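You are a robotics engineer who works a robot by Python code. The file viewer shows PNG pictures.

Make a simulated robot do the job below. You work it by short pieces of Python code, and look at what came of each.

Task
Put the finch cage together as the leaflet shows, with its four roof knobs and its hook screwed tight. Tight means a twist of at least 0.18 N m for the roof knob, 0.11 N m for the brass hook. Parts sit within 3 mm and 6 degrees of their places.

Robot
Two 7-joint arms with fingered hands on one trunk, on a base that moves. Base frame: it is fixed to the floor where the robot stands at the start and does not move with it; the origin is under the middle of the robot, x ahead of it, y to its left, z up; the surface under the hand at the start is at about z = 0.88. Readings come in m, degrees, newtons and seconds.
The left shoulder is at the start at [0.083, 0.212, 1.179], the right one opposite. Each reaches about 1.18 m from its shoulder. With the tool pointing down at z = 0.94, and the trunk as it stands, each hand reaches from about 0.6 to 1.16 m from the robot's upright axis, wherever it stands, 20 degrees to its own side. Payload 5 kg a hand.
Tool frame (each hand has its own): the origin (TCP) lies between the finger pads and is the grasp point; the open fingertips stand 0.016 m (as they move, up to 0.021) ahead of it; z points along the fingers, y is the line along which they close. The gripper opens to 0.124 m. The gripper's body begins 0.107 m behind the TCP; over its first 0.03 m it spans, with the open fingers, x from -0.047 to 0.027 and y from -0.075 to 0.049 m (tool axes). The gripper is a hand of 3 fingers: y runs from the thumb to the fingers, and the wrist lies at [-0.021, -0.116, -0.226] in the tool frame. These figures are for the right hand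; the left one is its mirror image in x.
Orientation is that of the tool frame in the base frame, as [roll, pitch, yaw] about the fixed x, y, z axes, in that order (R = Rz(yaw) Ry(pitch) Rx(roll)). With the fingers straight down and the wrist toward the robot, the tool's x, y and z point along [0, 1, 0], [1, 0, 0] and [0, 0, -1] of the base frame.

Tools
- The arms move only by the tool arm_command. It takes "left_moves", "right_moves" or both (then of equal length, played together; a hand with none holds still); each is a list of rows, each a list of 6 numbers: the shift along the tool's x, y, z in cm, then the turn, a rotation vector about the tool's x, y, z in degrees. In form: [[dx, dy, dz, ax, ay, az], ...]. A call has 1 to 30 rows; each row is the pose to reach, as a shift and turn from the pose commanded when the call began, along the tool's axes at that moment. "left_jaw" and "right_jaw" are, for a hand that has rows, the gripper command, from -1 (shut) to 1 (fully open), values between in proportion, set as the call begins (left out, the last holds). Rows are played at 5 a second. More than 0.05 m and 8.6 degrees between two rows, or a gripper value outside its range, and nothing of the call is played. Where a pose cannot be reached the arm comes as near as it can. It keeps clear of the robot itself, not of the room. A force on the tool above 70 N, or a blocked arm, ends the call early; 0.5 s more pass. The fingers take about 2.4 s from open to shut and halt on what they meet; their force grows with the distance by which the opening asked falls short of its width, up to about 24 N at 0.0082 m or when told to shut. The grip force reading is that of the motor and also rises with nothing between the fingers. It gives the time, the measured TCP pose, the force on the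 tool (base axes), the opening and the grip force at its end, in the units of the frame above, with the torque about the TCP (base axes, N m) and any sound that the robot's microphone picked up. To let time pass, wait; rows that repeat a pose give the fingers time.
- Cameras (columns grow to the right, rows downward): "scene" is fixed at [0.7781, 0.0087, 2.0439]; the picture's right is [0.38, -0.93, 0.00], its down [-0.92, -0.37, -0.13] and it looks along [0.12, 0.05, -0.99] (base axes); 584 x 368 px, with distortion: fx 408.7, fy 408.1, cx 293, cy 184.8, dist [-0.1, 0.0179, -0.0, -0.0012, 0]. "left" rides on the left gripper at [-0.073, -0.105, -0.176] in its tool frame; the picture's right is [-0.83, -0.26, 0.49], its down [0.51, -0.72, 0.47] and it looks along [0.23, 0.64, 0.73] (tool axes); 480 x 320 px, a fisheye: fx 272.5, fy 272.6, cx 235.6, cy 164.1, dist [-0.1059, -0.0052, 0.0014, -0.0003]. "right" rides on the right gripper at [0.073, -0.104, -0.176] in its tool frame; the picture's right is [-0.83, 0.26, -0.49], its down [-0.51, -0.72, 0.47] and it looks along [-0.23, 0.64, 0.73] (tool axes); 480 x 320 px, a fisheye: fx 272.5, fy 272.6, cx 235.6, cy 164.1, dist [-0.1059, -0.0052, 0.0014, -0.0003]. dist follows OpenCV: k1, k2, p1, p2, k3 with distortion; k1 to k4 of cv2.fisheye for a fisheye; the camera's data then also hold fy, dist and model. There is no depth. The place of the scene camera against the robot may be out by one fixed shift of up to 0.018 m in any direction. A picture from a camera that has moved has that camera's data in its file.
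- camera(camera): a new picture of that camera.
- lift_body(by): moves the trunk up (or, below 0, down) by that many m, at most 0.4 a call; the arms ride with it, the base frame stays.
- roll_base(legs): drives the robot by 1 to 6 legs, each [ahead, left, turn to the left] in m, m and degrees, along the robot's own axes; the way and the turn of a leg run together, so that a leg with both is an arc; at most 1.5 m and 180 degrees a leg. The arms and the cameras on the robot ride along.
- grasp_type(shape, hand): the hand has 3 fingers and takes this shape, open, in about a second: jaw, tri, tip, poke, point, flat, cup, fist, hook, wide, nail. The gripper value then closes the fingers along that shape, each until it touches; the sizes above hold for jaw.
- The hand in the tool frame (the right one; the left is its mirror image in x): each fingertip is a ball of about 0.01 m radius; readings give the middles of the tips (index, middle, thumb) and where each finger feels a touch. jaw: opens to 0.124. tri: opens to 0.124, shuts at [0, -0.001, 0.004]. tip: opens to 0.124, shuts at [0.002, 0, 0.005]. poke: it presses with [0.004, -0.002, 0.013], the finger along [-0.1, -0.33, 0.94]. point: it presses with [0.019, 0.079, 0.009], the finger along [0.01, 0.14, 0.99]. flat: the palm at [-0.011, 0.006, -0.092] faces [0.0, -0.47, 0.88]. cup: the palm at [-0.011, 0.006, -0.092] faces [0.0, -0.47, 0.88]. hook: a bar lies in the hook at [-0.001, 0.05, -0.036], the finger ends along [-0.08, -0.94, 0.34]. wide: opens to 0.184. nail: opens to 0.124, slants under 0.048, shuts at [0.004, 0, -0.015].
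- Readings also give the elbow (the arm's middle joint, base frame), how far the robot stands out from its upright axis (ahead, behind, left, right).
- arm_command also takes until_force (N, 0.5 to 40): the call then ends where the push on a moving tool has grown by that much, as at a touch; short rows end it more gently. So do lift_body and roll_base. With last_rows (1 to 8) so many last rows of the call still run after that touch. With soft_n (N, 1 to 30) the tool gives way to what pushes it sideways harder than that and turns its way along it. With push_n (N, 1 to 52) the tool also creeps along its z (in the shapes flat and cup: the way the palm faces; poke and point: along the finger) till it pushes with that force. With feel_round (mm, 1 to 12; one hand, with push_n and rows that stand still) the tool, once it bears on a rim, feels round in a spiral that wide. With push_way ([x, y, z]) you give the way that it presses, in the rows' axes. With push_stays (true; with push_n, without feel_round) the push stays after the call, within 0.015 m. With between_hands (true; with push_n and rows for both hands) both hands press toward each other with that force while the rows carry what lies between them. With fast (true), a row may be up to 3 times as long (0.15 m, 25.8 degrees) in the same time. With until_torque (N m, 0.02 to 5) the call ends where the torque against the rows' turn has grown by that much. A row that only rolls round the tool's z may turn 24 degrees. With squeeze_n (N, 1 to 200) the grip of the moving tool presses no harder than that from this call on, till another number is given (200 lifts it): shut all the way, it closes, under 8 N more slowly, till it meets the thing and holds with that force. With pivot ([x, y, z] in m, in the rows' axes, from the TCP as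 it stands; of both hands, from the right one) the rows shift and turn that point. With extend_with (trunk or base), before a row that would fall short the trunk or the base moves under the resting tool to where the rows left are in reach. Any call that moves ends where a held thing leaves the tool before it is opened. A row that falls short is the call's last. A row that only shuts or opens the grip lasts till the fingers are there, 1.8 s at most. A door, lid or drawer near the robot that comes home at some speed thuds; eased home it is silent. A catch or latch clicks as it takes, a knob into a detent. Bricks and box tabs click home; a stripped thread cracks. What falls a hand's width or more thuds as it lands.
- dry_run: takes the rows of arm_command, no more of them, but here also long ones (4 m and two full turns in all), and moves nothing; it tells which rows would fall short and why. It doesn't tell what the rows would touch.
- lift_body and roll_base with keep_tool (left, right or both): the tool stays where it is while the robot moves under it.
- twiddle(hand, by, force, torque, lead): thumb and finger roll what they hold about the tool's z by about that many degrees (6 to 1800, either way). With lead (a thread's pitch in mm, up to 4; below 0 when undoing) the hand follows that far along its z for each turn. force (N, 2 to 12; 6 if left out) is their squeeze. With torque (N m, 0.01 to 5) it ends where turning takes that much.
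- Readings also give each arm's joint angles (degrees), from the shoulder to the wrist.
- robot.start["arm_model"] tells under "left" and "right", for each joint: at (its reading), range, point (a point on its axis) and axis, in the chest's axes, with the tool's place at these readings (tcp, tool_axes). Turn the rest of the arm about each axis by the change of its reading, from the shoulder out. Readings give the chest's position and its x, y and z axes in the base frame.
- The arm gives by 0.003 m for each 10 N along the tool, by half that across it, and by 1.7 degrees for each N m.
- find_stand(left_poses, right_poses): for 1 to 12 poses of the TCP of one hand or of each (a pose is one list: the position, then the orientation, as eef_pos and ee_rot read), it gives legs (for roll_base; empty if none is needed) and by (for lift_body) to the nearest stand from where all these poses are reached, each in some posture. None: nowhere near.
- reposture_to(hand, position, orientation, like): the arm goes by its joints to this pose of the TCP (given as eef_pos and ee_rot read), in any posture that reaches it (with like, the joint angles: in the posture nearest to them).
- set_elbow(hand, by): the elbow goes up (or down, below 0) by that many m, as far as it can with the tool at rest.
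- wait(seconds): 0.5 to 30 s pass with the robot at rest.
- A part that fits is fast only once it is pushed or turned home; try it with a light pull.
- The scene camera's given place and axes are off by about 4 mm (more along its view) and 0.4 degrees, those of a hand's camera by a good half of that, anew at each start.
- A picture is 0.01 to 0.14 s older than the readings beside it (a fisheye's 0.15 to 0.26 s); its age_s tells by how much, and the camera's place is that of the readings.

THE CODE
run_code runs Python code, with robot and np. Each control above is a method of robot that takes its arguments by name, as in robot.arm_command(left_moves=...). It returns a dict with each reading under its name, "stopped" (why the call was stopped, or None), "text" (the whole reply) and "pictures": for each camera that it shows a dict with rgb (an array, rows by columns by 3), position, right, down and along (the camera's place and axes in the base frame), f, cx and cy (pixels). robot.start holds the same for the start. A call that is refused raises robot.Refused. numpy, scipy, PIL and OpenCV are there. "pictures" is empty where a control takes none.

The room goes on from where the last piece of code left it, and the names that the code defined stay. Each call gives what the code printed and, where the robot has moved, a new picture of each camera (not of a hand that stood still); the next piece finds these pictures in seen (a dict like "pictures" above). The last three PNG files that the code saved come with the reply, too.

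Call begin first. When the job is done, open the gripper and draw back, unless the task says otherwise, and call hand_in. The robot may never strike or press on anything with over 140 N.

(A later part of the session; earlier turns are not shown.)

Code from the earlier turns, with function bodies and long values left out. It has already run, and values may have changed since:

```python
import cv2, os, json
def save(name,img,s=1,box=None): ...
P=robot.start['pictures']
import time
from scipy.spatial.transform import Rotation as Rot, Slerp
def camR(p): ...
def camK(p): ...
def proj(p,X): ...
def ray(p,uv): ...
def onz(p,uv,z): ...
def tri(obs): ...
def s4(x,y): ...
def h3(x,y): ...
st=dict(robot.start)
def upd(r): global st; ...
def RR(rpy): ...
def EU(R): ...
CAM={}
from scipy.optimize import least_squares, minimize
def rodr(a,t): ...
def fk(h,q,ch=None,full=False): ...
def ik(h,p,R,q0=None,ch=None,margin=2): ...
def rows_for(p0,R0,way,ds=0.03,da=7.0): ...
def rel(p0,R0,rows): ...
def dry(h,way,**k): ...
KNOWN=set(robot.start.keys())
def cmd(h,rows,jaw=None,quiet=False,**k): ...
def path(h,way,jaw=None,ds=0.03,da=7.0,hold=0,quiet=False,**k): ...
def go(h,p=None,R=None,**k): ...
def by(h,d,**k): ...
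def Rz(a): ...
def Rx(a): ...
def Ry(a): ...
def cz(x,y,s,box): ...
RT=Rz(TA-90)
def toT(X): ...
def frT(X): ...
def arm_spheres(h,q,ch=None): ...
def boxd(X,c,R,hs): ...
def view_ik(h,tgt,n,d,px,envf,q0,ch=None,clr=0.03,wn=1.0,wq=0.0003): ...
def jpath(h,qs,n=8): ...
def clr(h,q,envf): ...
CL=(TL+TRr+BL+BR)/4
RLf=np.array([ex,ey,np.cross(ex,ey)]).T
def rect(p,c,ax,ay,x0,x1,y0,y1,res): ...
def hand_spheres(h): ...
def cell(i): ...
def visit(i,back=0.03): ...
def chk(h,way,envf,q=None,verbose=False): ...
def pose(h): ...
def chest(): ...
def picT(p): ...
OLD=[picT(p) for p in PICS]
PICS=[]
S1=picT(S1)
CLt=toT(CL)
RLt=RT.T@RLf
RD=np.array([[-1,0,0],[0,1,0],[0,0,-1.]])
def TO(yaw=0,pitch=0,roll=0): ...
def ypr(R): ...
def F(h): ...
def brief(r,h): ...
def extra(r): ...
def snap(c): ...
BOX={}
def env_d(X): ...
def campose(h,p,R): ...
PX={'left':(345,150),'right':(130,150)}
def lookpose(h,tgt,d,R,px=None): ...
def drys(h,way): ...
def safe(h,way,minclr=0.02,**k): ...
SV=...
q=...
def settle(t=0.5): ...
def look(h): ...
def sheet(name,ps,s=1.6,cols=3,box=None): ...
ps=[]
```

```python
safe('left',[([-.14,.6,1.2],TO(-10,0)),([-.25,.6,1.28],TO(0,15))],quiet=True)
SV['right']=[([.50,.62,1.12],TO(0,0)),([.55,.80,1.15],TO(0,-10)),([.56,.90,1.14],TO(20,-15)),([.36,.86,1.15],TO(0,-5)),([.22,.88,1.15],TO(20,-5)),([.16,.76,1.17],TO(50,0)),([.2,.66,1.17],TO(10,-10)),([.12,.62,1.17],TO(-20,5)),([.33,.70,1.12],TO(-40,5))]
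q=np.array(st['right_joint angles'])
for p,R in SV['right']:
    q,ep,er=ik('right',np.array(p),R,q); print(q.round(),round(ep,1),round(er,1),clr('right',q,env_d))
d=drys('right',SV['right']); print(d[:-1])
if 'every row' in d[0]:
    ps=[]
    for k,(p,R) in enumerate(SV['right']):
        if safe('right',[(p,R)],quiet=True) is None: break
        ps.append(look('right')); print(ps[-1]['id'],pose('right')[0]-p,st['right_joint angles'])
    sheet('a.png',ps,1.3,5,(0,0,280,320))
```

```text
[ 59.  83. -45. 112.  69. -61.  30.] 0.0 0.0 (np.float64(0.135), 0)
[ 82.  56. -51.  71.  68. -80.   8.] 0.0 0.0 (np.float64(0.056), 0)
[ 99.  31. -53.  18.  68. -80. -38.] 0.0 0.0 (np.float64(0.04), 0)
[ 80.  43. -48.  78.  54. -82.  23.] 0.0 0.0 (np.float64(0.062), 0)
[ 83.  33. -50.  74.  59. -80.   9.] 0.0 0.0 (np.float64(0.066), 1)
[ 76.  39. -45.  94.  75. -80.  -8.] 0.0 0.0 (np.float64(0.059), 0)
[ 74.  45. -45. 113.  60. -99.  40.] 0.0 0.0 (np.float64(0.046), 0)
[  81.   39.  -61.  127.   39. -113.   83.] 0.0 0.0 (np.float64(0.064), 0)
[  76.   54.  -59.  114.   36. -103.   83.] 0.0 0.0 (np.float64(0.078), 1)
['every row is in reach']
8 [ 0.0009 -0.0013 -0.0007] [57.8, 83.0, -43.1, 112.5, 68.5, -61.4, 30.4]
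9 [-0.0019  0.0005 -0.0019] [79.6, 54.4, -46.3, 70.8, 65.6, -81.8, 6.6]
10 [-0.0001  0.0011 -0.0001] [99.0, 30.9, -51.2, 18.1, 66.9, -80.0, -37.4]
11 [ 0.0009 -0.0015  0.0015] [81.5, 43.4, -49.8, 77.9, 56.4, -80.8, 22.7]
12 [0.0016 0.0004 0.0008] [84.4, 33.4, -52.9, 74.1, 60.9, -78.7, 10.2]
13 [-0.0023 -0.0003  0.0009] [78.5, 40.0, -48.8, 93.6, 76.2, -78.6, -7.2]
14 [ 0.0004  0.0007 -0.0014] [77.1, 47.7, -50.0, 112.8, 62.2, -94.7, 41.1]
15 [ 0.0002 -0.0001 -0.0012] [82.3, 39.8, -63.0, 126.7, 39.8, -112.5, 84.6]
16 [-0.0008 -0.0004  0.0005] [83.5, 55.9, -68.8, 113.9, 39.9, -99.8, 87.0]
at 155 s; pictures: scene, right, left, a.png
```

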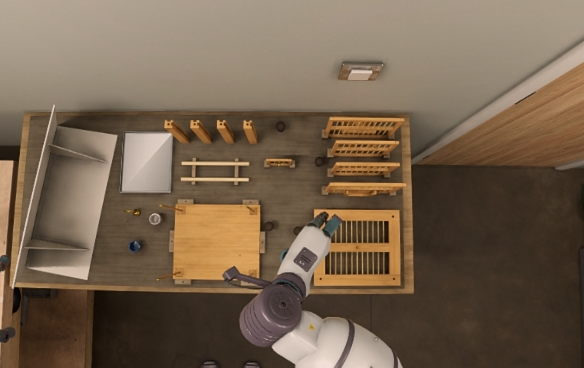

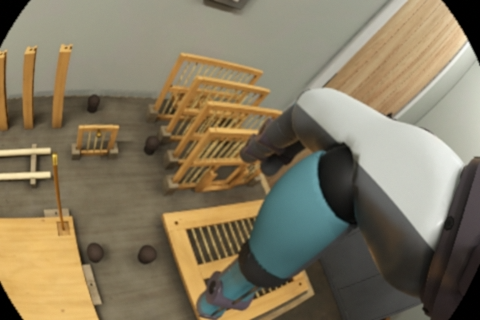

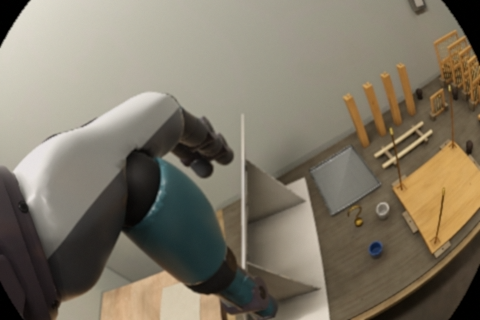

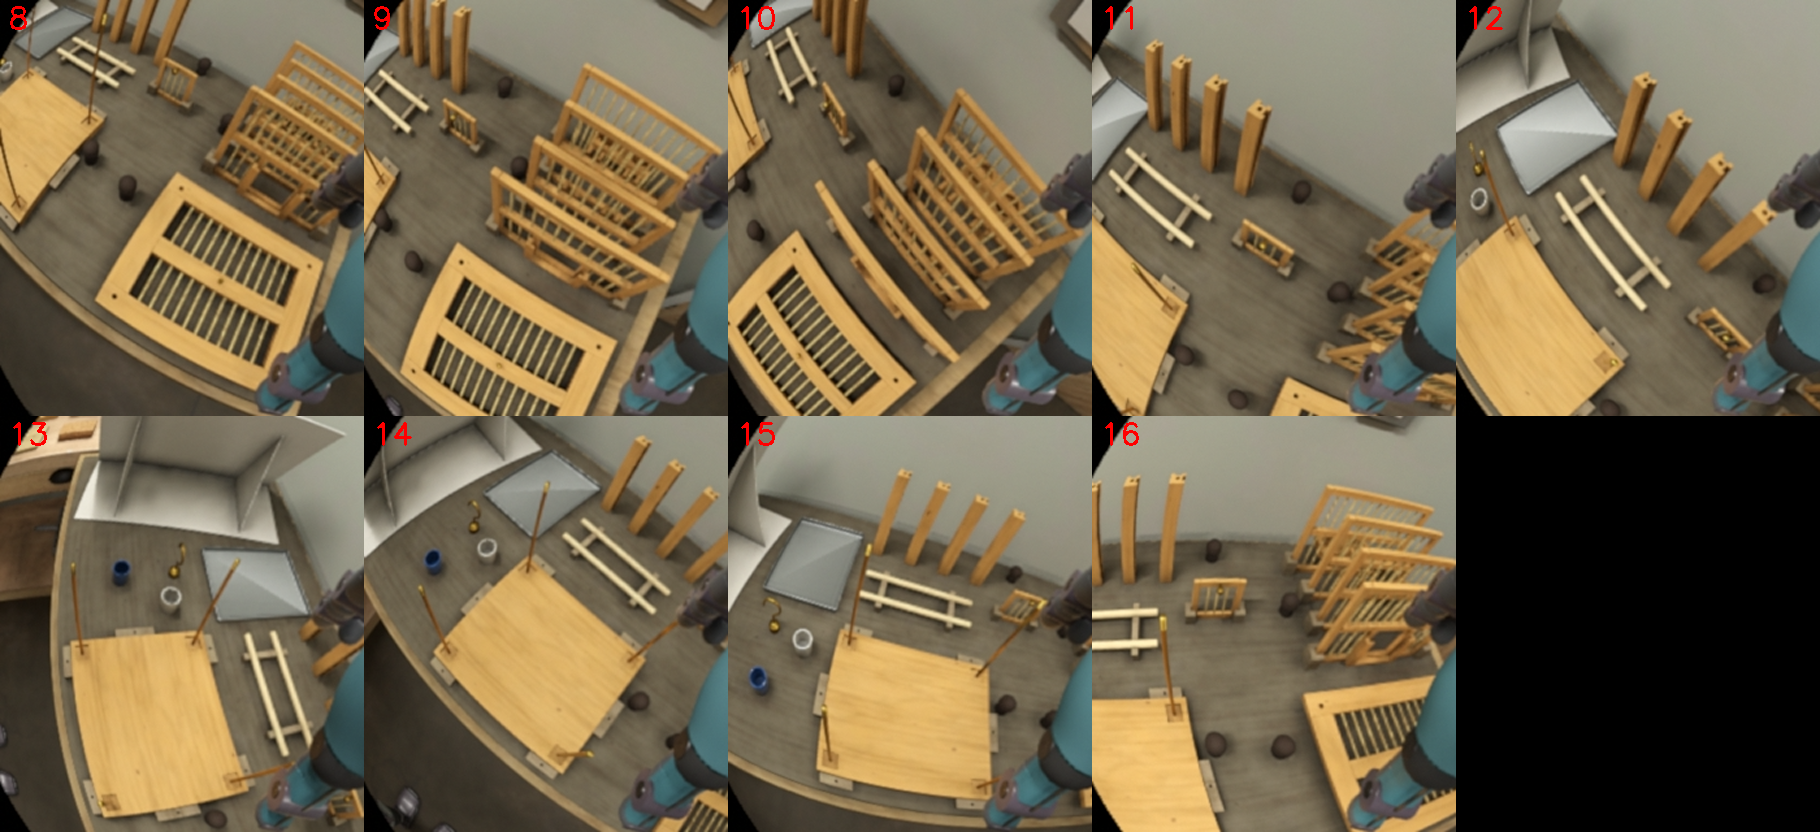

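```python
EX,EY,EZ=np.eye(3)
def ortho(p,z,u0,u1,v0,v1,res,grid=None):
    im=rect(p,np.array([0,0,z]),EX,-EY,u0,u1,-v1,-v0,res).copy()
    if grid: im=addgrid(im,u0,u1,v0,v1,res,grid)
    return im
def addgrid(im,u0,u1,v0,v1,res,g):
    H,W=im.shape[:2]
    us=np.arange(np.ceil(u0/g),u1/g)*g; vs=np.arange(np.ceil(v0/g),v1/g)*g
    for u in us:
        x=int(round((u-u0)/res)); cv2.putText(im,f'{u*1000:.0f}',(x-12,12),0,.4,(0,255,255),1)
        for v in vs: cv2.drawMarker(im,(x,int(round((v1-v)/res))),(0,255,255),cv2.MARKER_CROSS,5,1)
    for v in vs: cv2.putText(im,f'{v*1000:.0f}',(0,int(round((v1-v)/res))+4),0,.4,(0,255,255),1)
    return im
a=[ortho(PICS[i],.895,-.07,.24,.56,.85,.0005,.02) for i in (5,6,14)]
save('a.png',np.hstack(a))
a=[ortho(PICS[i],.895,.32,.62,.56,.85,.0005,.02) for i in (4,8,9)]
save('b.png',np.hstack(a))
```

```text
at 155 s; pictures: a.png, b.png
```

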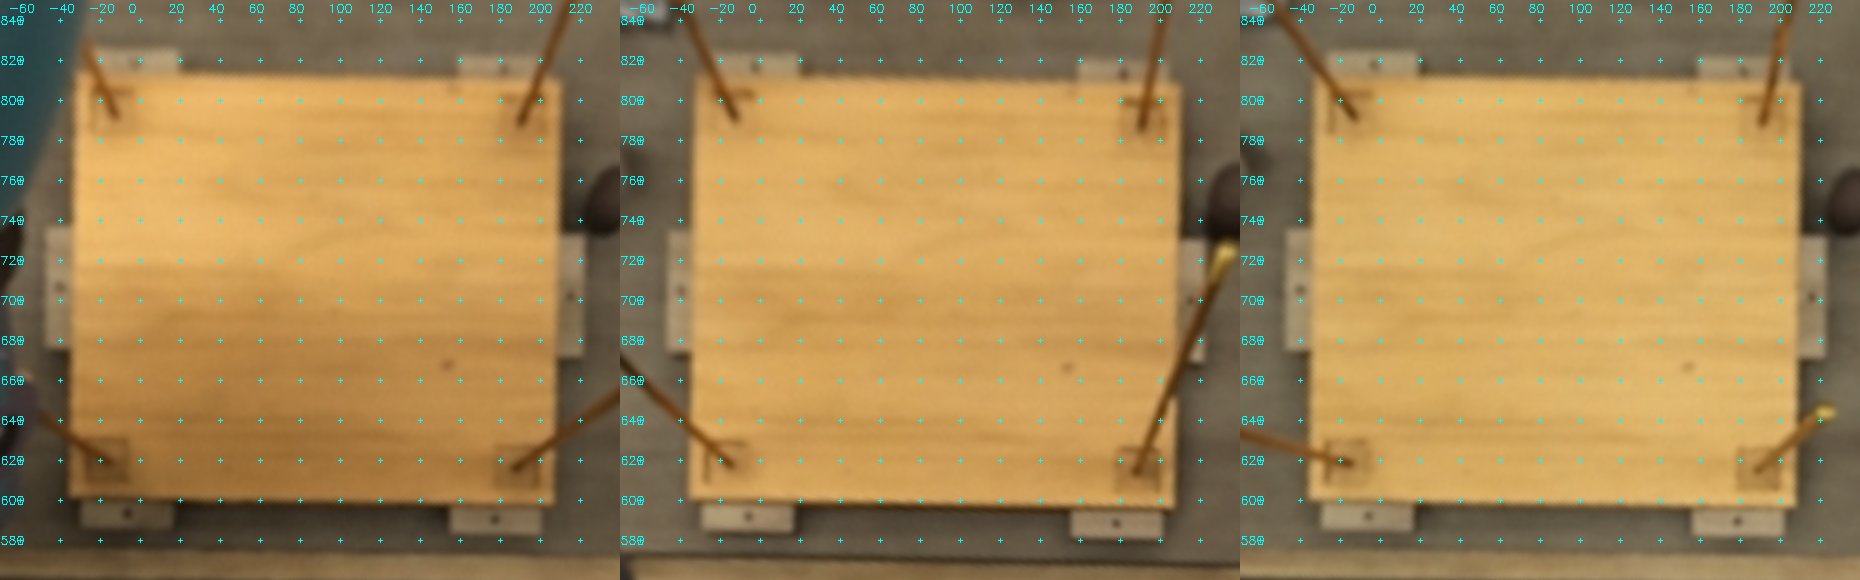

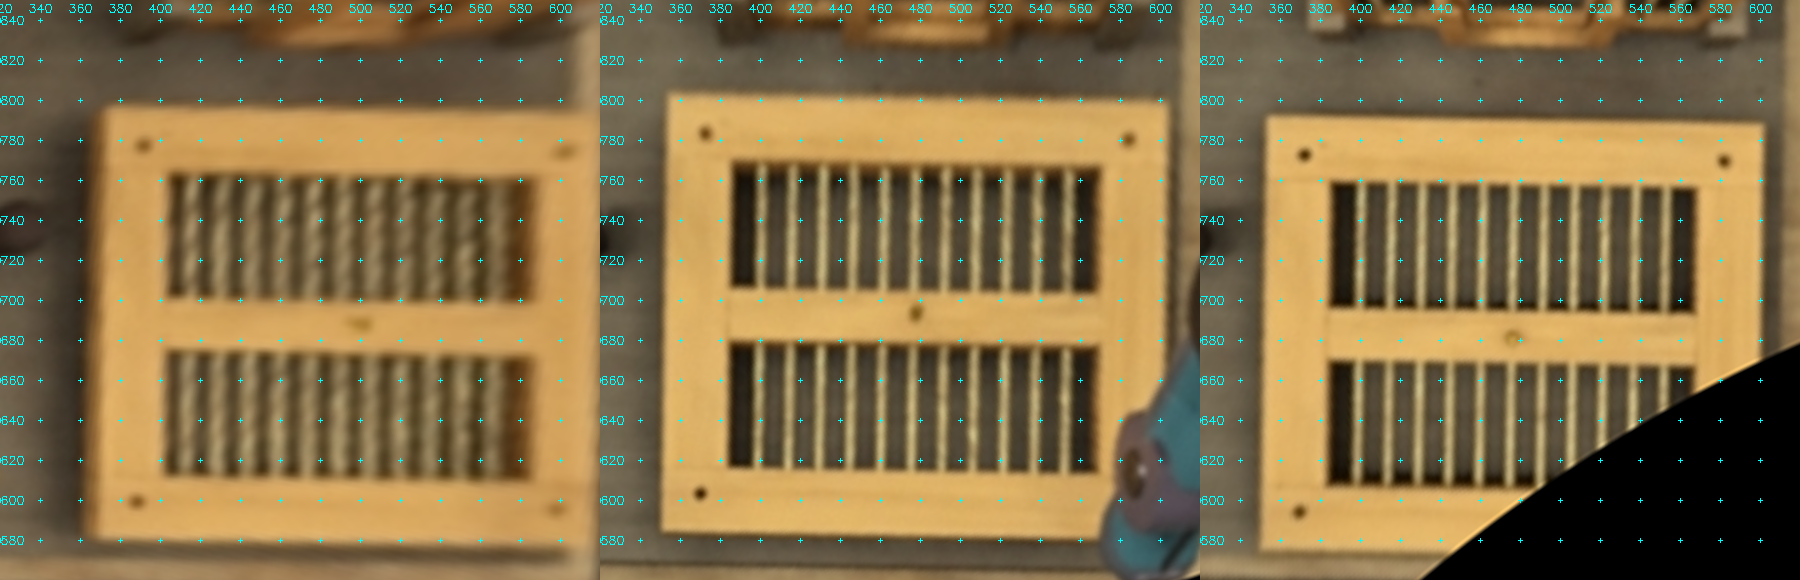

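```python
from scipy import ndimage as ndi
def o2w(p,u,v,z): return proj(p,np.array([u,v,z]))
LM={'s1':[-.003,.817,.893],'s2':[.182,.814,.893],'s3':[-.040,.705,.893],'s4':[.216,.702,.893],'s5':[-.006,.592,.893],'s6':[.178,.589,.893],'knot':[.154,.667,.895]}
for k,a,b,c in [('rBL',(.3915,.777),(.3725,.783),(.372,.7725)),('rBR',(.602,.774),(.584,.780),(.582,.7695)),('rFL',(.388,.599),(.370,.603),(.3695,.594))]:
    X,e=tri([(PICS[i],o2w(PICS[i],*x,.895)) for i,x in zip((4,8,9),(a,b,c))]); LM[k]=X; print(k,X,e)
LM['rFR']=LM['rBR']+LM['rFL']-LM['rBL']
a=[ortho(PICS[i],1.06,-.04,.22,.96,1.04,.0002,.02) for i in (1,2,11,12)]
save('a.png',np.vstack(a))
```

```text
rBL [0.3758 0.7703 0.914 ] [[-0.1, 0.1], [0.4, 0.2], [-0.4, -0.1]]
rBR [0.5771 0.7674 0.9141] [[-0.1, 0.1], [0.3, 0.1], [-0.3, 0.0]]
rFL [0.3732 0.5994 0.913 ] [[0.2, 0.1], [0.5, 0.1], [-0.3, -0.2]]
at 155 s; pictures: a.png
```

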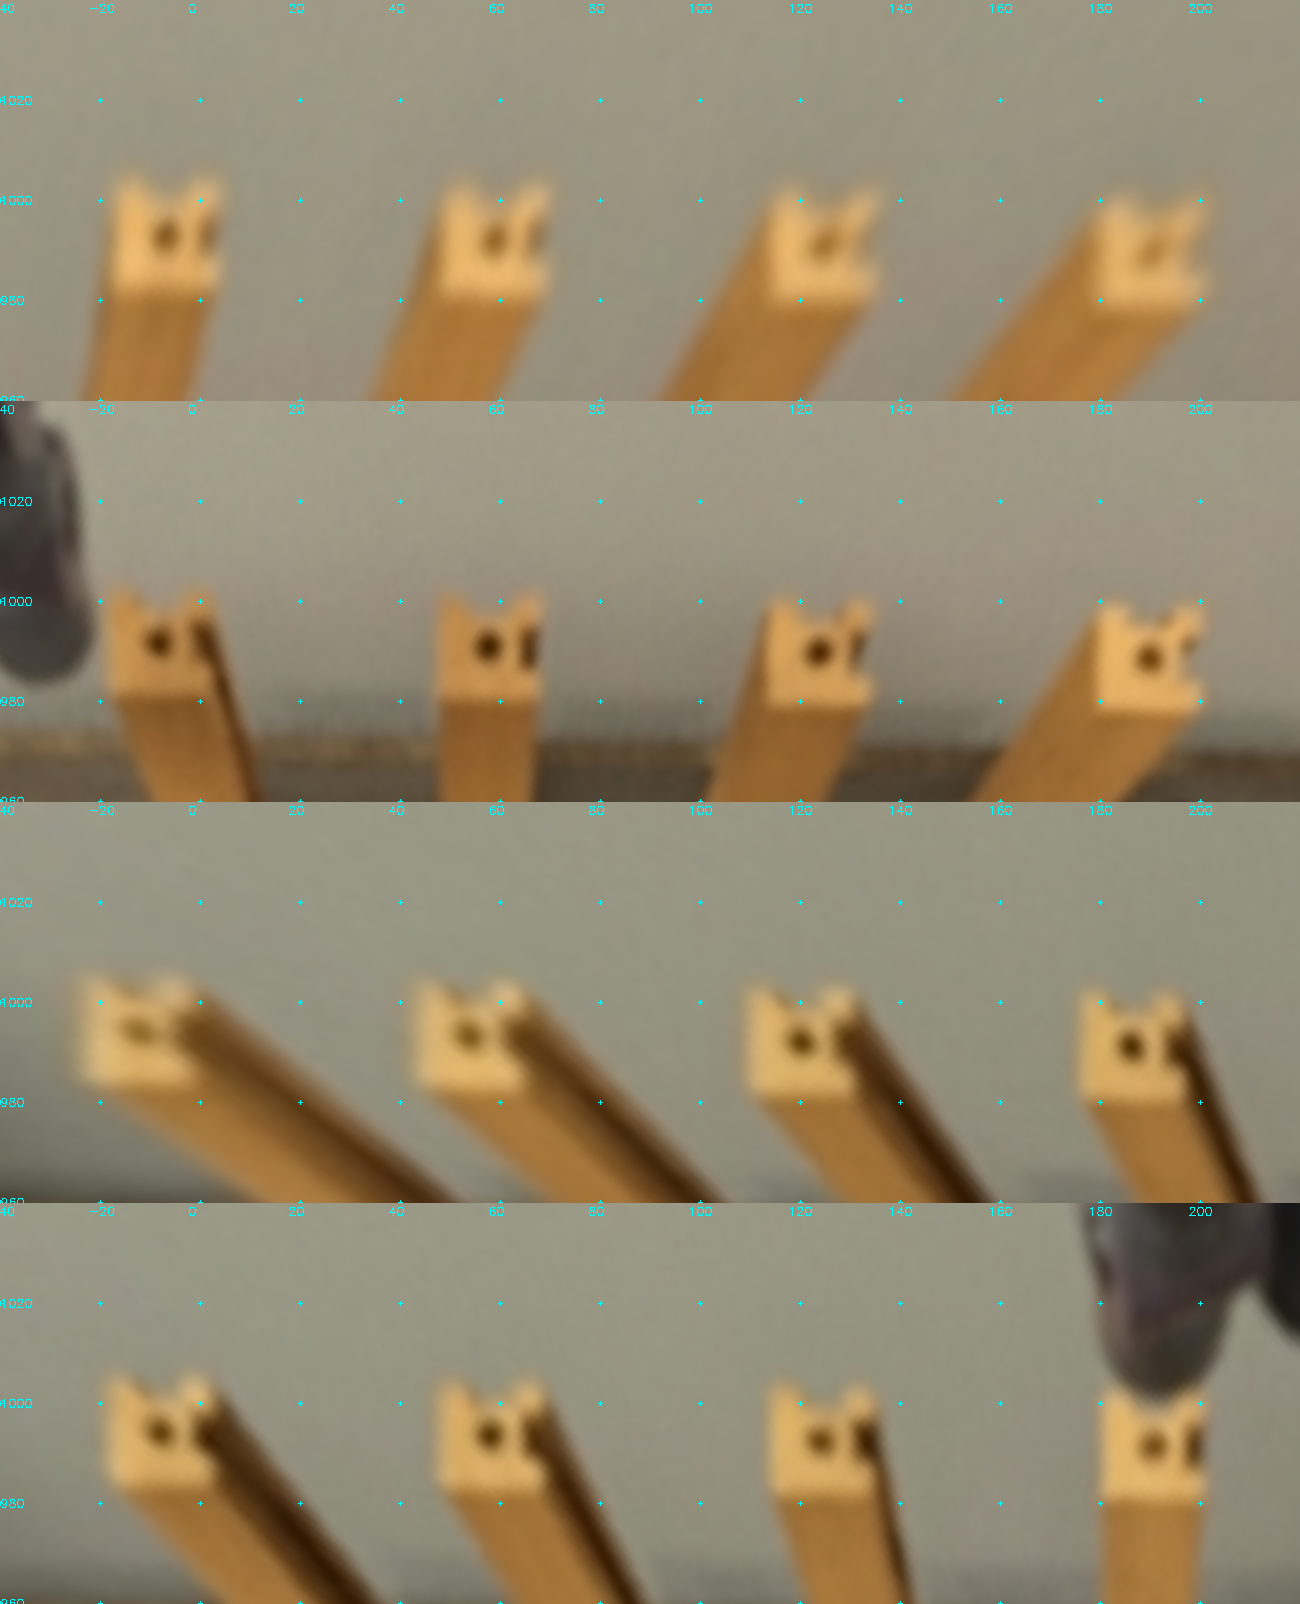

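```python
for i,(u,v) in enumerate([(-.008,.993),(.058,.992),(.124,.991),(.190,.990)]): LM[f'p{i+1}']=[u,v,1.061]
LM={k:np.array(v,float) for k,v in LM.items()}
def handmask(p,uv):
    x,y=uv
    if p['cam']=='scene': return False
    if p['cam']=='right': x=479-x
    poly=np.array([(0,150),(60,125),(150,85),(185,100),(240,145),(238,175),(225,200),(245,255),(285,290),(285,320),(0,320)],np.float32)
    return cv2.pointPolygonTest(poly,(float(x),float(y)),False)>=0
def blob(p,X,sig=.0016,rad=.004,res=.0002,sign=1):
    uv=proj(p,X); H,W=p['rgb'].shape[:2]
    if not(6<uv[0]<W-6 and 6<uv[1]<H-6) or handmask(p,uv): return None
    if p['cam']!='scene' and np.hypot(uv[0]-p['cx'],uv[1]-p['cy'])>245: return None
    n=int((rad+4*sig)/res); h=n*res
    im=rect(p,X,EX,EY,-h,h+res/2,-h,h+res/2,res).astype(float).mean(2)
    s=sig/res; Lg=sign*ndi.gaussian_laplace(np.log(im+10),s)*s*s
    gxx=ndi.gaussian_filter(np.log(im+10),s,order=(0,2)); gyy=ndi.gaussian_filter(np.log(im+10),s,order=(2,0)); gxy=ndi.gaussian_filter(np.log(im+10),s,order=(1,1))
    lam=(sign*(gxx+gyy)/2-np.sqrt(((gxx-gyy)/2)**2+gxy**2))*s*s
    yy,xx=np.mgrid[:im.shape[0],:im.shape[1]]; m=np.hypot(xx-n,yy-n)<rad/res
    j=np.unravel_index(np.argmax(np.where(m,lam,-9)),lam.shape)
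    if np.hypot(j[0]-n,j[1]-n)>rad/res-1.5 or lam[j]<0.006: return None
    w=np.clip(lam-0.6*lam[j],0,None)*(np.hypot(xx-j[1],yy-j[0])<1.5*s)
    d=np.array([(w*xx).sum(),(w*yy).sum()])/w.sum()-n
    return proj(p,X+np.r_[d*res,0]),lam[j]
OBS=[]
for p in PICS:
    for k,X in LM.items():
        b=blob(p,X)
        if b is not None: OBS.append((p['id'],k,b[0]))
print(len(OBS))
def adj(p,m,e=np.zeros(6)):
    R=camR(p); Rn=R@Rot.from_rotvec(np.radians(m[3:]+e[3:])).as_matrix()
    return dict(p,position=p['position']+R@(m[:3]+e[:3])/1000,right=Rn[:,0],down=Rn[:,1],along=Rn[:,2])
def BA(OBS,LM,pics):
    ks=sorted({k for i,k,u in OBS}); ids=sorted({i for i,k,u in OBS})
    def un(x): return {'left':x[:6],'right':x[6:12]},dict(zip(ks,x[12:12+3*len(ks)].reshape(-1,3)/1000)),dict(zip(ids,x[12+3*len(ks):].reshape(-1,6)))
    by_={i:[(k,u) for j,k,u in OBS if j==i] for i in ids}
    def f(x):
        M,X,E=un(x); r=[]
        for i in ids:
            q=adj(pics[i],M[pics[i]['cam']],E[i]); r.append(((proj(q,np.array([X[k] for k,u in by_[i]]))-np.array([u for k,u in by_[i]]))/.25).ravel())
        r.append(np.concatenate([E[i]/np.array([.55,.55,.55,.06,.06,.06]) for i in ids])); r.append(x[:12]/np.array([2.5]*3+[.25]*3+[2.5]*3+[.25]*3))
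        return np.concatenate(r)
    x0=np.r_[np.zeros(12),np.concatenate([LM[k]*1000 for k in ks]),np.zeros(6*len(ids))]
    s=least_squares(f,x0,loss='soft_l1',f_scale=1.5,max_nfev=25); M,X,E=un(s.x)
    res=[(i,k,np.linalg.norm(proj(adj(pics[i],M[pics[i]['cam']],E[i]),X[k])-u)) for i,k,u in OBS]
    sd=np.sqrt(np.diag(np.linalg.pinv(s.jac.T@s.jac)))[:12]
    return M,X,E,res,sd
t0=time.time(); M,X,E,res,sd=BA(OBS,LM,PICS); print(time.time()-t0,[(i,k,round(e,1)) for i,k,e in res if e>.7])
OBS=[o for o,r_ in zip(OBS,res) if r_[2]<.7]
M,X,E,res,sd=BA(OBS,X,PICS); print(M,sd,np.sqrt(np.mean([r_[2]**2 for r_ in res])),np.std(list(E.values()),0))
for k in X: print(k,X[k],sum(o[1]==k for o in OBS))
```

```text
99
11.743265390396118 [(0, 's1', np.float64(1.8))]
{'left': array([ 0.9853, -1.0433,  0.5575, -0.052 ,  0.085 , -0.0442]), 'right': array([-1.4607,  0.8104,  1.7737, -0.0159,  0.0453,  0.0484])} [1.0569 1.033  1.1745 0.1012 0.0964 0.0828 1.0572 1.1271 1.2103 0.1119 0.1126 0.089 ] 0.11827135514370873 [0.338  0.3194 0.2514 0.0263 0.0312 0.0266]
knot [0.1547 0.6638 0.9047] 6
p1 [-0.006   0.9903  1.0623] 6
p2 [0.0591 0.9893 1.0626] 6
p3 [0.1243 0.988  1.0628] 8
p4 [0.1894 0.9868 1.0628] 10
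rBL [0.3758 0.7689 0.9141] 11
rBR [0.5755 0.7656 0.9148] 6
rFL [0.3732 0.5989 0.9138] 4
rFR [0.5725 0.5953 0.9144] 2
s1 [0.0009 0.8125 0.9014] 5
s2 [0.1824 0.8093 0.9014] 9
s3 [-0.0356  0.7029  0.9007] 5
s4 [0.2154 0.6986 0.9013] 7
s5 [-0.0024  0.5917  0.9009] 6
s6 [0.1789 0.5886 0.9009] 7
at 155 s; pictures: none, as the robot has not moved
```

```python
LM=X; MOUNT=M; RAW=[p for p in PICS]
PICS=[adj(p,MOUNT[p['cam']],E.get(p['id'],np.zeros(6))) for p in RAW]
# scene camera
S1['cam']='scene'
so={'rBL':s4(1283,504),'rBR':s4(1572,506),'rFR':s4(1575,755),'s1':s4(744,445),'s2':s4(1002,449),'s3':s4(688,605),'s4':s4(1050,609),'s5':s4(731,768),'s6':s4(997,771),'knot':s4(960,661),'p1':s4(674,136),'p2':s4(778,136),'p3':s4(884,136),'p4':s4(990,136)}
def fs(m): return np.r_[np.concatenate([proj(adj(S1,m),LM[k])-u for k,u in so.items()])/.25,m/np.array([10,10,10,.4,.4,.4])]
s=least_squares(fs,np.zeros(6)); MOUNT['scene']=s.x; print(s.x,np.abs(fs(s.x)).max()*.25)
SC=adj(S1,s.x)
def snap(c):
    r=robot.camera(camera=c); p=picT(r['pictures'][c]); p['cam']=c
    if c!='scene': p['tp'],p['tR']=pose(c); p['q']=list(st[c+'_joint angles']); p['fk']=fk(c,p['q']); p['tips']=st[c+'_fingertips']
    p['id']=len(PICS); p['t']=st['time']; RAW.append(p); p=adj(p,MOUNT[c]); PICS.append(p); return p
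def patch(p,c,ax,ay,hw,hh,res,g=.005,lab=True):
    c=np.array(c,float); im=rect(p,c,ax,-ay,-hw,hw,-hh,hh,res).copy()
    if g:
        a0,b0=c@ax,c@ay
        for a in np.arange(np.ceil((a0-hw)/g),(a0+hw)/g)*g:
            x=int(round((a-a0+hw)/res))
            if lab and round(a/g)%2==0: cv2.putText(im,f'{a*1000:.0f}',(x-12,12),0,.4,(0,255,255),1)
            for b in np.arange(np.ceil((b0-hh)/g),(b0+hh)/g)*g:
                y=int(round((b0+hh-b)/res)); cv2.drawMarker(im,(x,y),(0,255,255),cv2.MARKER_CROSS,3,1)
        for b in np.arange(np.ceil((b0-hh)/g),(b0+hh)/g)*g:
            if lab and round(b/g)%2==0: cv2.putText(im,f'{b*1000:.0f}',(0,int(round((b0+hh-b)/res))+4),0,.4,(0,255,255),1)
    cv2.putText(im,str(p['id']),(im.shape[1]-45,im.shape[0]-8),0,.6,(255,0,0),2)
    return im
def tile(ims,cols):
    H=max(i.shape[0] for i in ims); W=max(i.shape[1] for i in ims)
    ims=[np.pad(i,((0,H-i.shape[0]+2),(0,W-i.shape[1]+2),(0,0))) for i in ims]
    while len(ims)%cols: ims.append(np.zeros_like(ims[0]))
    return np.vstack([np.hstack(ims[i:i+cols]) for i in range(0,len(ims),cols)])
ROD={'FL':[-.0115,.6205],'FR':[.1885,.617],'BL':[-.0085,.7905],'BR':[.1915,.787]}
vs={'FL':(7,0,6,14),'FR':(4,5,13,14),'BL':(1,2,13,15),'BR':(4,3,12,16)}
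save('a.png',tile([patch(PICS[i],ROD[k]+[.9047],EX,EY,.024,.024,.00013) for k in ROD for i in vs[k]],4))
```

```text
[ 5.8922 14.0678  9.2074  0.059   0.4909  0.4158] 0.351695663449175
at 155 s; pictures: a.png
```

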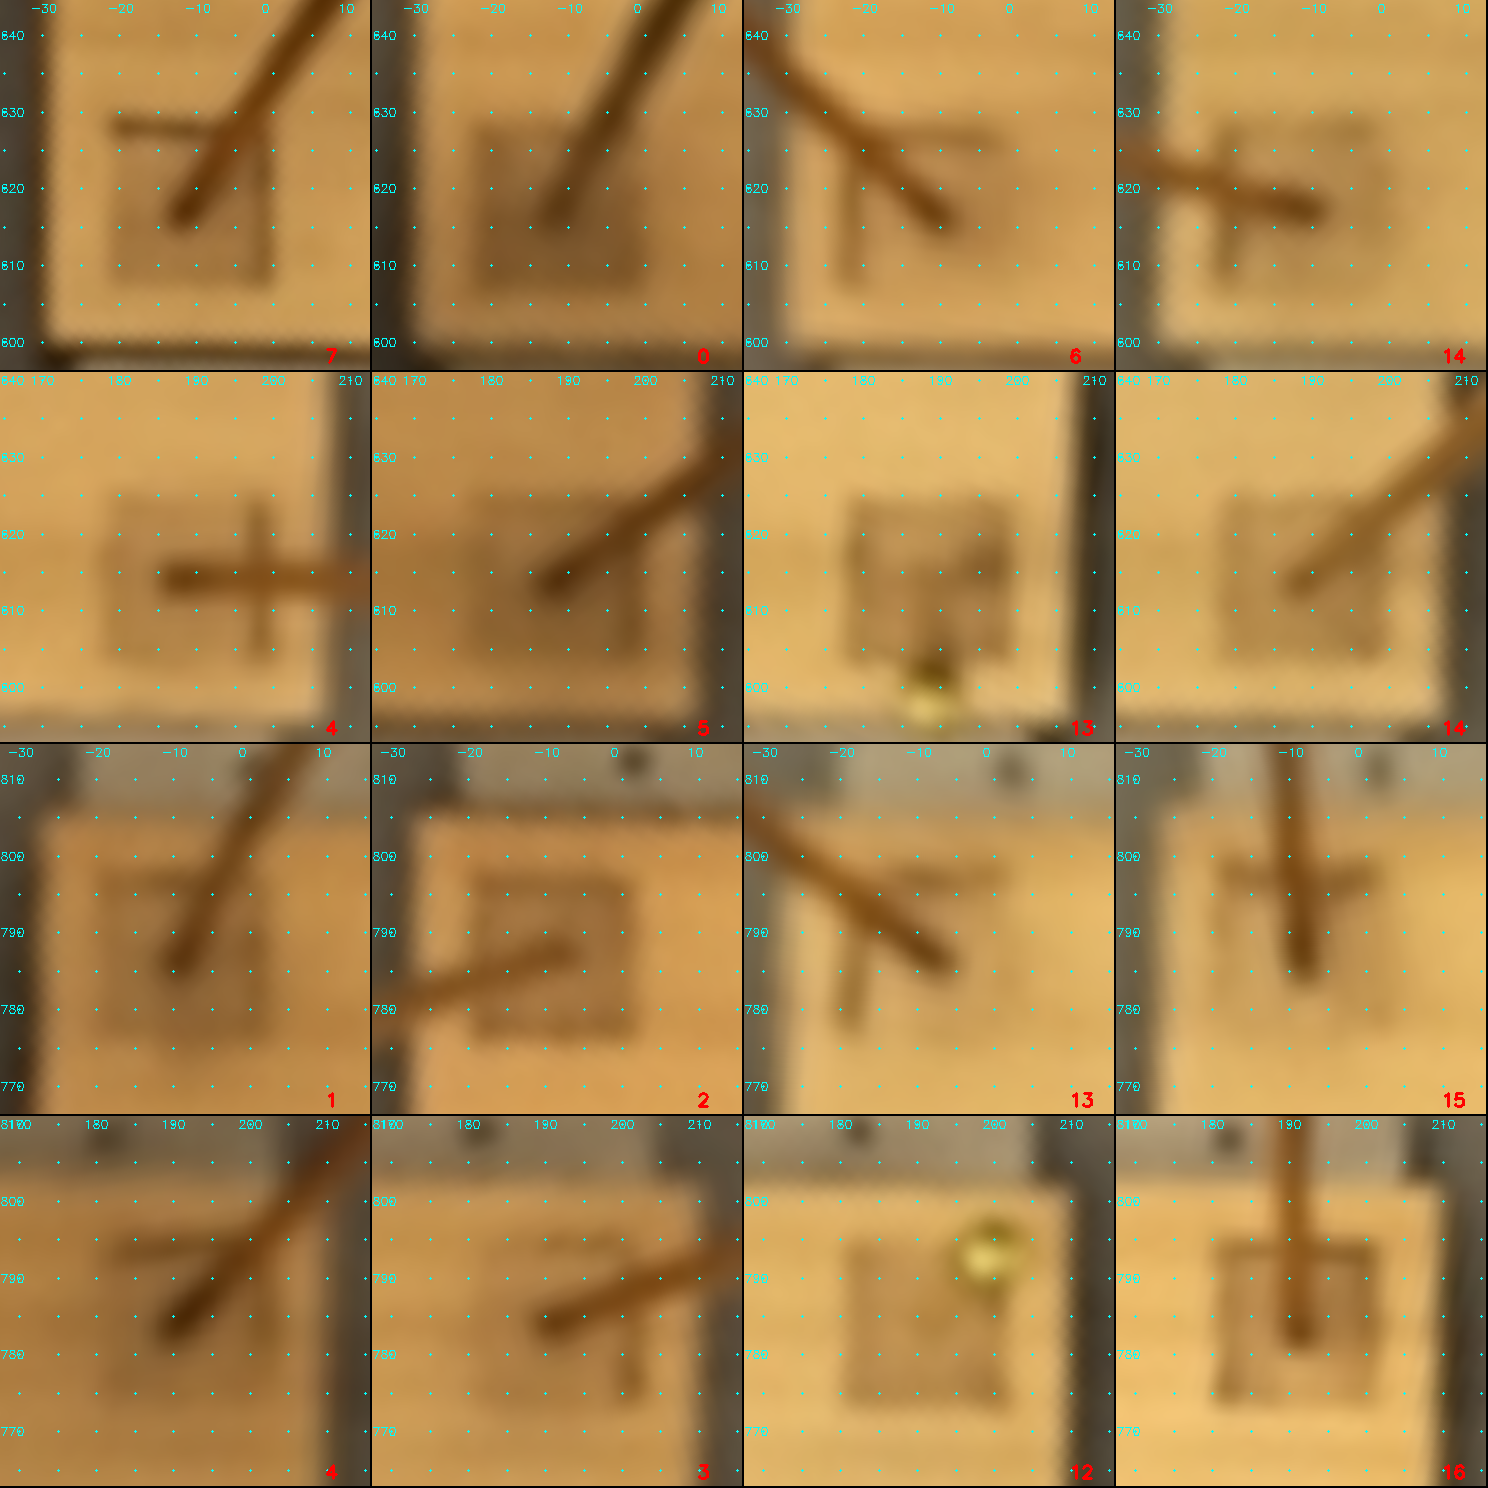

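```python
Q=Rz(0.98); TA=22.2-0.98; RT=Rz(TA-90)
def rotpic(p):
    q=dict(p)
    for k in('position','right','down','along','tp','tR'):
        if k in p: q[k]=Q@p[k]
    if 'fk' in p: q['fk']=(Q@p['fk'][0],Q@p['fk'][1])
    return q
PICS=[rotpic(p) for p in PICS]; RAW=[rotpic(p) for p in RAW]; SC=rotpic(SC); OLD=[rotpic(p) for p in OLD]; LM={k:Q@v for k,v in LM.items()}; CLt=Q@CLt; RLt=Q@RLt
for k in LM: print(k,LM[k])
pk=np.array([Q@np.array(x+[.9047]) for x in([-.0108,.618],[.1888,.6143],[-.0085,.7873],[.1916,.784])]); print(pk,pk.mean(0))
CC=pk.mean(0)
ROD={'FL':CC+[-.1,-.085,0],'FR':CC+[.1,-.085,0],'BL':CC+[-.1,.085,0],'BR':CC+[.1,.085,0]}
def side(p,c,hw,hh,res,g=.005):
    c=np.array(c,float); d=c-p['position']; a=np.array([d[1],-d[0],0]); a/=np.linalg.norm(a)
    im=rect(p,c,a,-EZ,-hw,hw,-hh,hh,res).copy()
    for z in np.arange(np.ceil((c[2]-hh)/g),(c[2]+hh)/g)*g:
        y=int(round((c[2]+hh-z)/res))
        if round(z/g)%2==0: cv2.putText(im,f'{z*1000:.0f}',(0,y+4),0,.4,(0,255,255),1)
        for x in np.arange(-int(hw/g),int(hw/g)+1)*g: cv2.drawMarker(im,(int(round((x+hw)/res)),y),(255,0,0) if x==0 else (0,255,255),cv2.MARKER_CROSS,3,1)
    el=np.degrees(np.arctan2(-d[2],np.hypot(d[0],d[1]))); az=np.degrees(np.arctan2(d[1],d[0]))
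    cv2.putText(im,f"{p['id']} az{az:.0f} el{el:.0f}",(40,im.shape[0]-8),0,.5,(255,0,0),1)
    return im
vs={'FL':(7,13,14,6),'FR':(4,5,7,6),'BL':(7,13,6,15),'BR':(4,6,16,15)}
save('a.png',tile([side(PICS[i],ROD[k]+[0,0,.178],.016,.02,.00012) for k in ROD for i in vs[k]],8))
```

```text
knot [0.1433 0.6664 0.9047]
p1 [-0.0229  0.99    1.0623]
p2 [0.0422 0.9901 1.0626]
p3 [0.1073 0.99   1.0628]
p4 [0.1725 0.9899 1.0628]
rBL [0.3626 0.7752 0.9141]
rBR [0.5623 0.7754 0.9148]
rFL [0.3629 0.6052 0.9138]
rFR [0.5623 0.605  0.9144]
s1 [-0.013   0.8124  0.9014]
s2 [0.1685 0.8123 0.9014]
s3 [-0.0476  0.7022  0.9007]
s4 [0.2034 0.7022 0.9013]
s5 [-0.0125  0.5916  0.9009]
s6 [0.1688 0.5916 0.9009]
[[-0.0214  0.6177  0.9047]
 [ 0.1783  0.6174  0.9047]
 [-0.022   0.787   0.9047]
 [ 0.1782  0.7872  0.9047]] [0.0783 0.7023 0.9047]
at 155 s; pictures: none, as the robot has not moved
```

View /workdir/runs/start0/a.png

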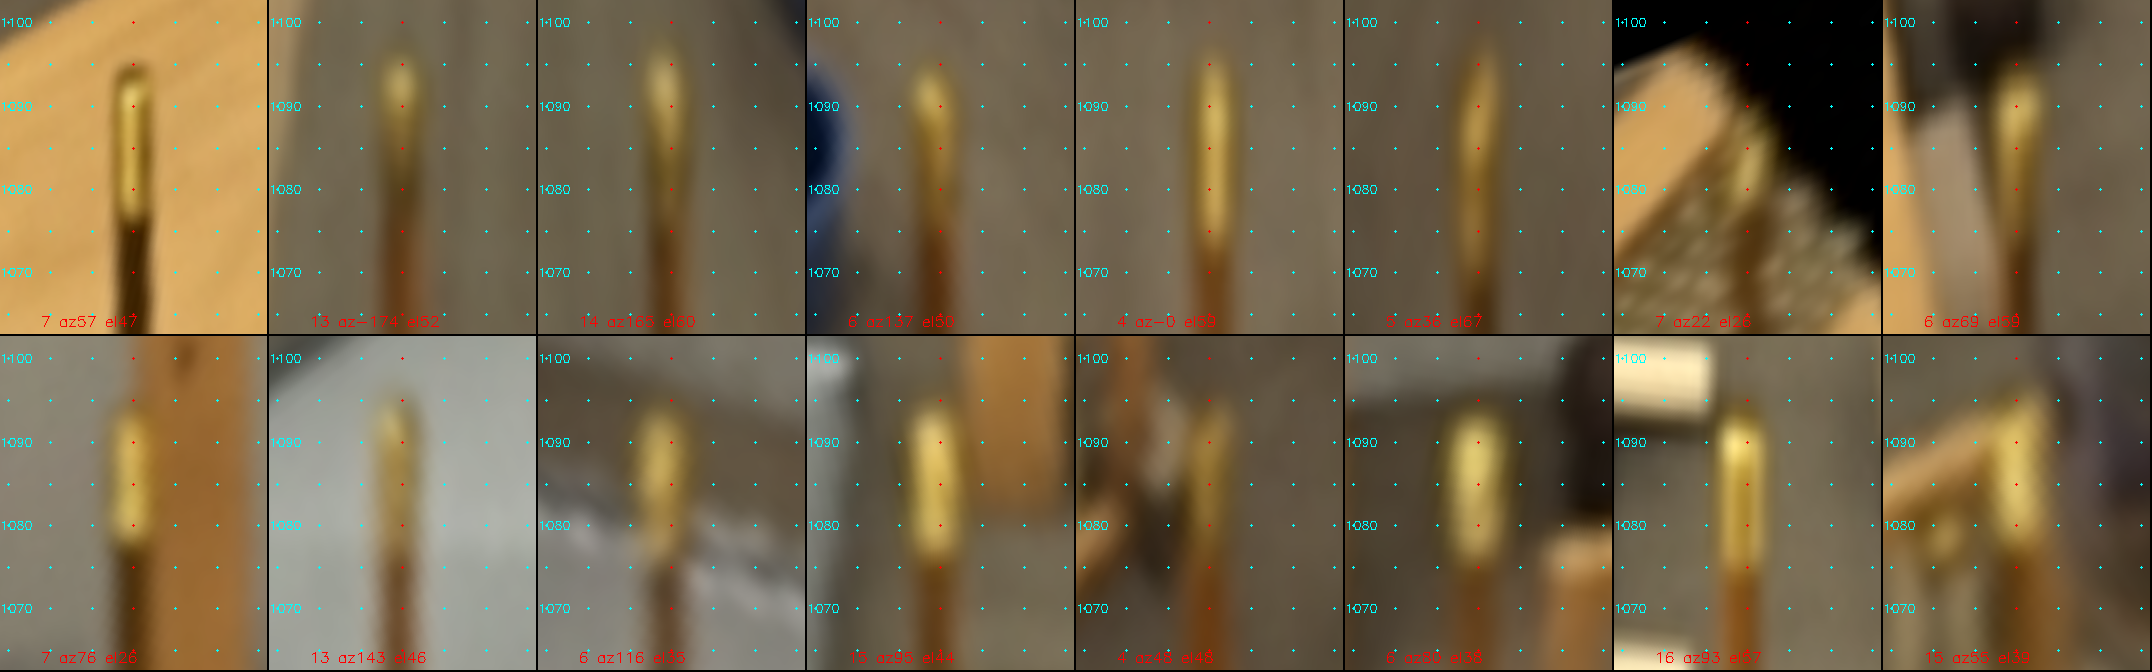

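```python
_save=save
def save(name,img,s=1,box=None):
    if box is not None: img=img[box[1]:box[3],box[0]:box[2]]
    s=min(s,1990/max(img.shape[:2])); _save(name,img,s)
save('a.png',tile([patch(PICS[i],[.465,.94,1.058],EX,EY,.125,.115,.0004,.01) for i in (3,8,9,10,16,4)],3))
save('b.png',tile([patch(PICS[i],[.465,.848,.98],EX,EZ,.115,.1,.00035,.01) for i in (8,16,5)],3))
```

```text
at 155 s; pictures: a.png, b.png
```

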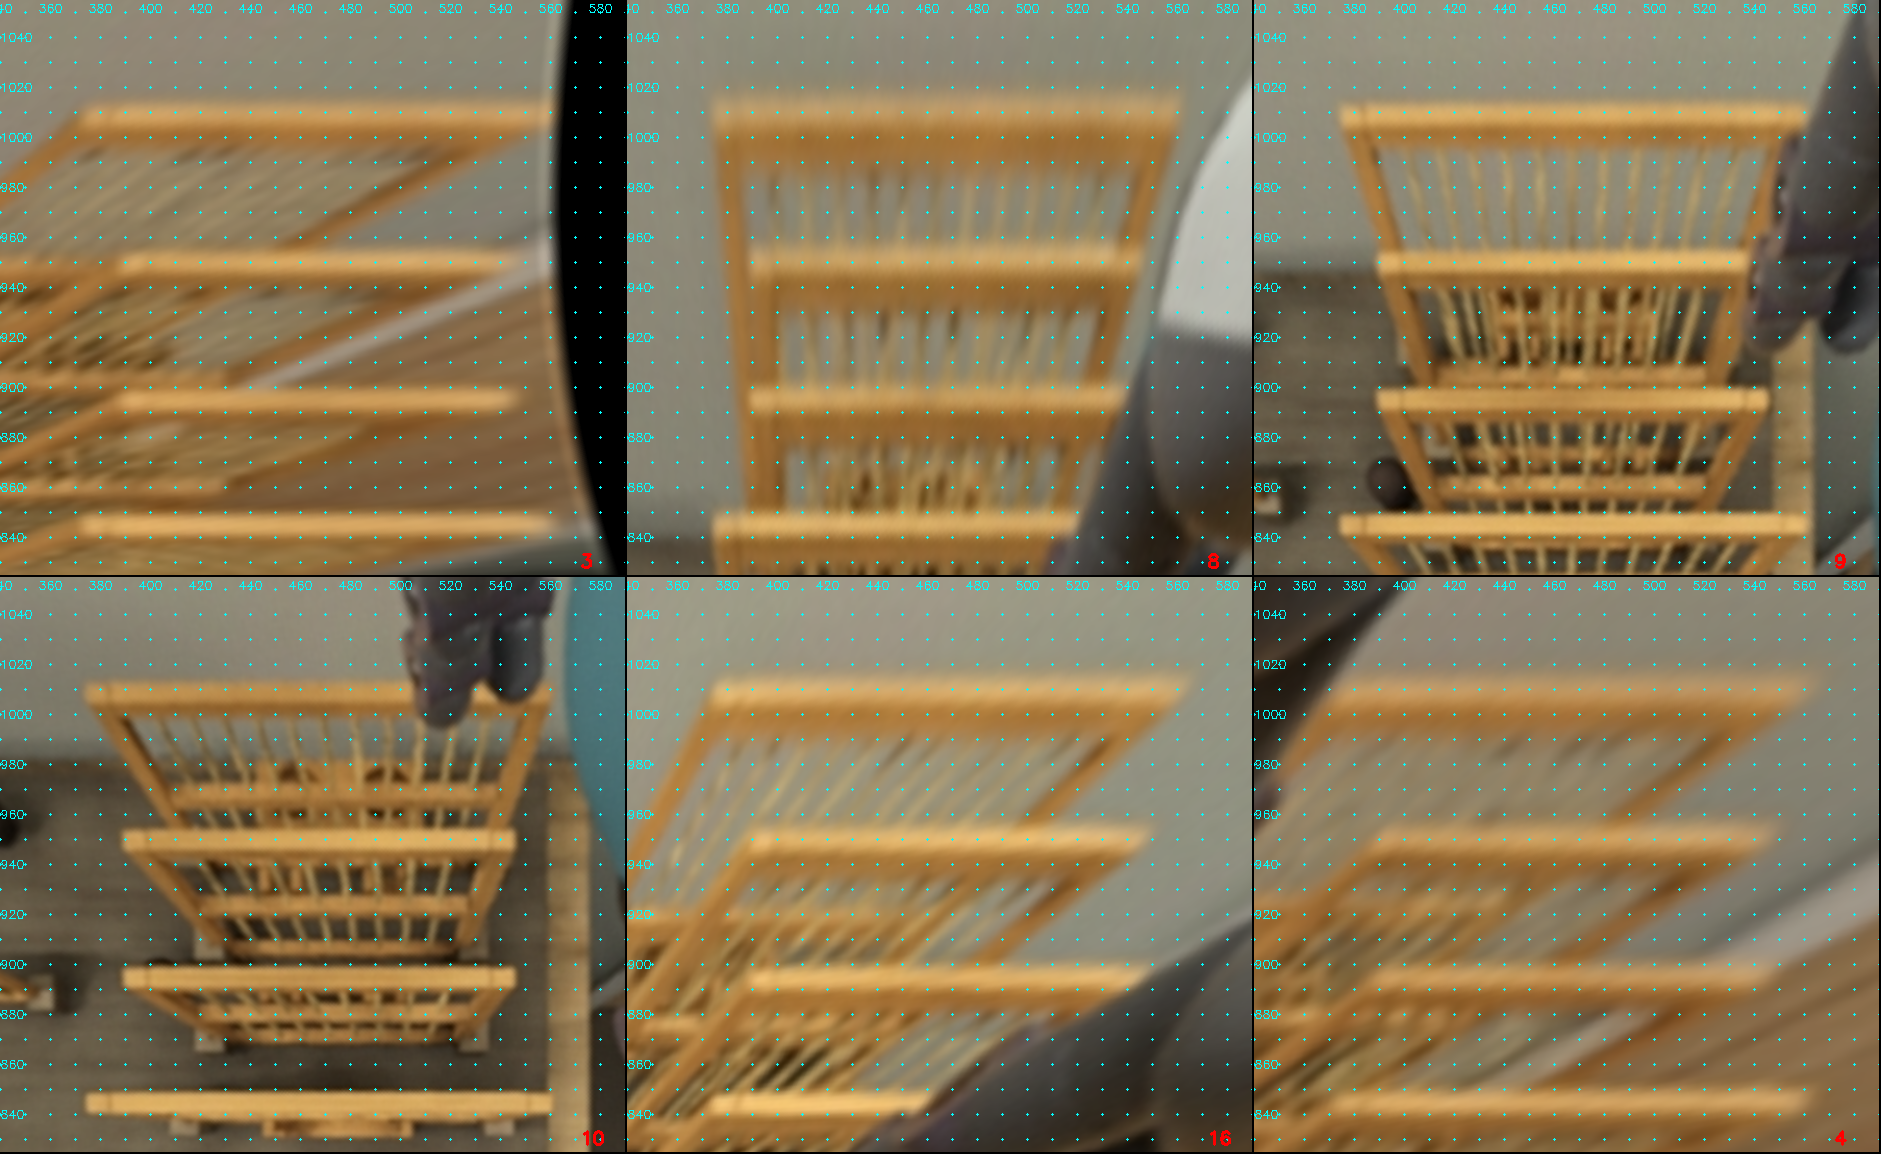

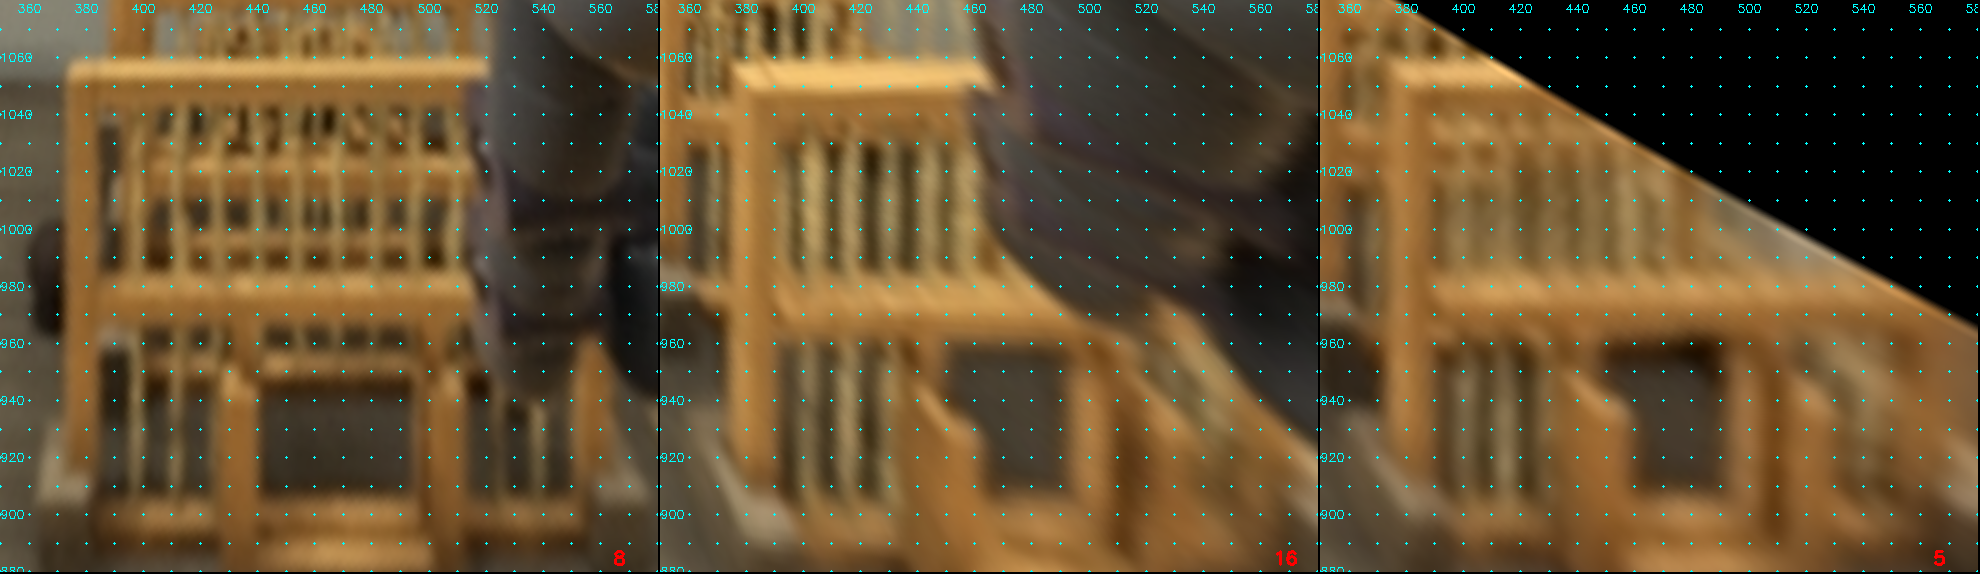

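```python
for c in('left','right'):
    p=dict(picT(P[c]),cam=c,id=-1); p=adj(p,MOUNT[c])
    print(c,[(k,(blob(p,X_)[0]-proj(p,X_)).round(1).tolist()) for k,X_ in LM.items() if blob(p,X_) is not None])
save('a.png',tile([patch(PICS[i],[-.15,.89,.9],EX,EY,.1,.115,.00032,.01) for i in (1,12,15)],3))
save('b.png',tile([patch(PICS[i],[.075,.885,.915],EX,EY,.11,.05,.00025,.01) for i in (2,3,12,11)],2))
save('c.png',tile([side(PICS[i],c,.03,.04,.00022,.005) for c,ii in [([-.075,.765,.91],(7,13,15)),([-.132,.69,.91],(7,13,15)),([-.128,.785,.925],(0,6,13,14)),([.228,.745,.91],(4,7,8,16))] for i in ii],7))
```

```text
left [('knot', [0.4, 0.2]), ('p1', [0.2, 0.3]), ('p2', [0.7, -0.1]), ('p3', [0.6, 0.0]), ('p4', [0.5, 0.2]), ('rBL', [0.3, 0.4]), ('rBR', [0.1, 0.3]), ('rFL', [0.2, 0.5]), ('s1', [0.4, 0.1]), ('s2', [0.4, 0.3]), ('s3', [0.4, 0.3]), ('s4', [0.1, 0.3]), ('s5', [0.5, 0.2]), ('s6', [0.3, 0.3])]
right [('knot', [0.1, -0.3]), ('p4', [0.1, 0.2]), ('rBL', [0.2, -0.2]), ('rFL', [0.4, 0.0]), ('s1', [0.3, -0.1]), ('s4', [0.3, -0.2]), ('s6', [0.1, -0.1])]
at 155 s; pictures: a.png, b.png, c.png
```

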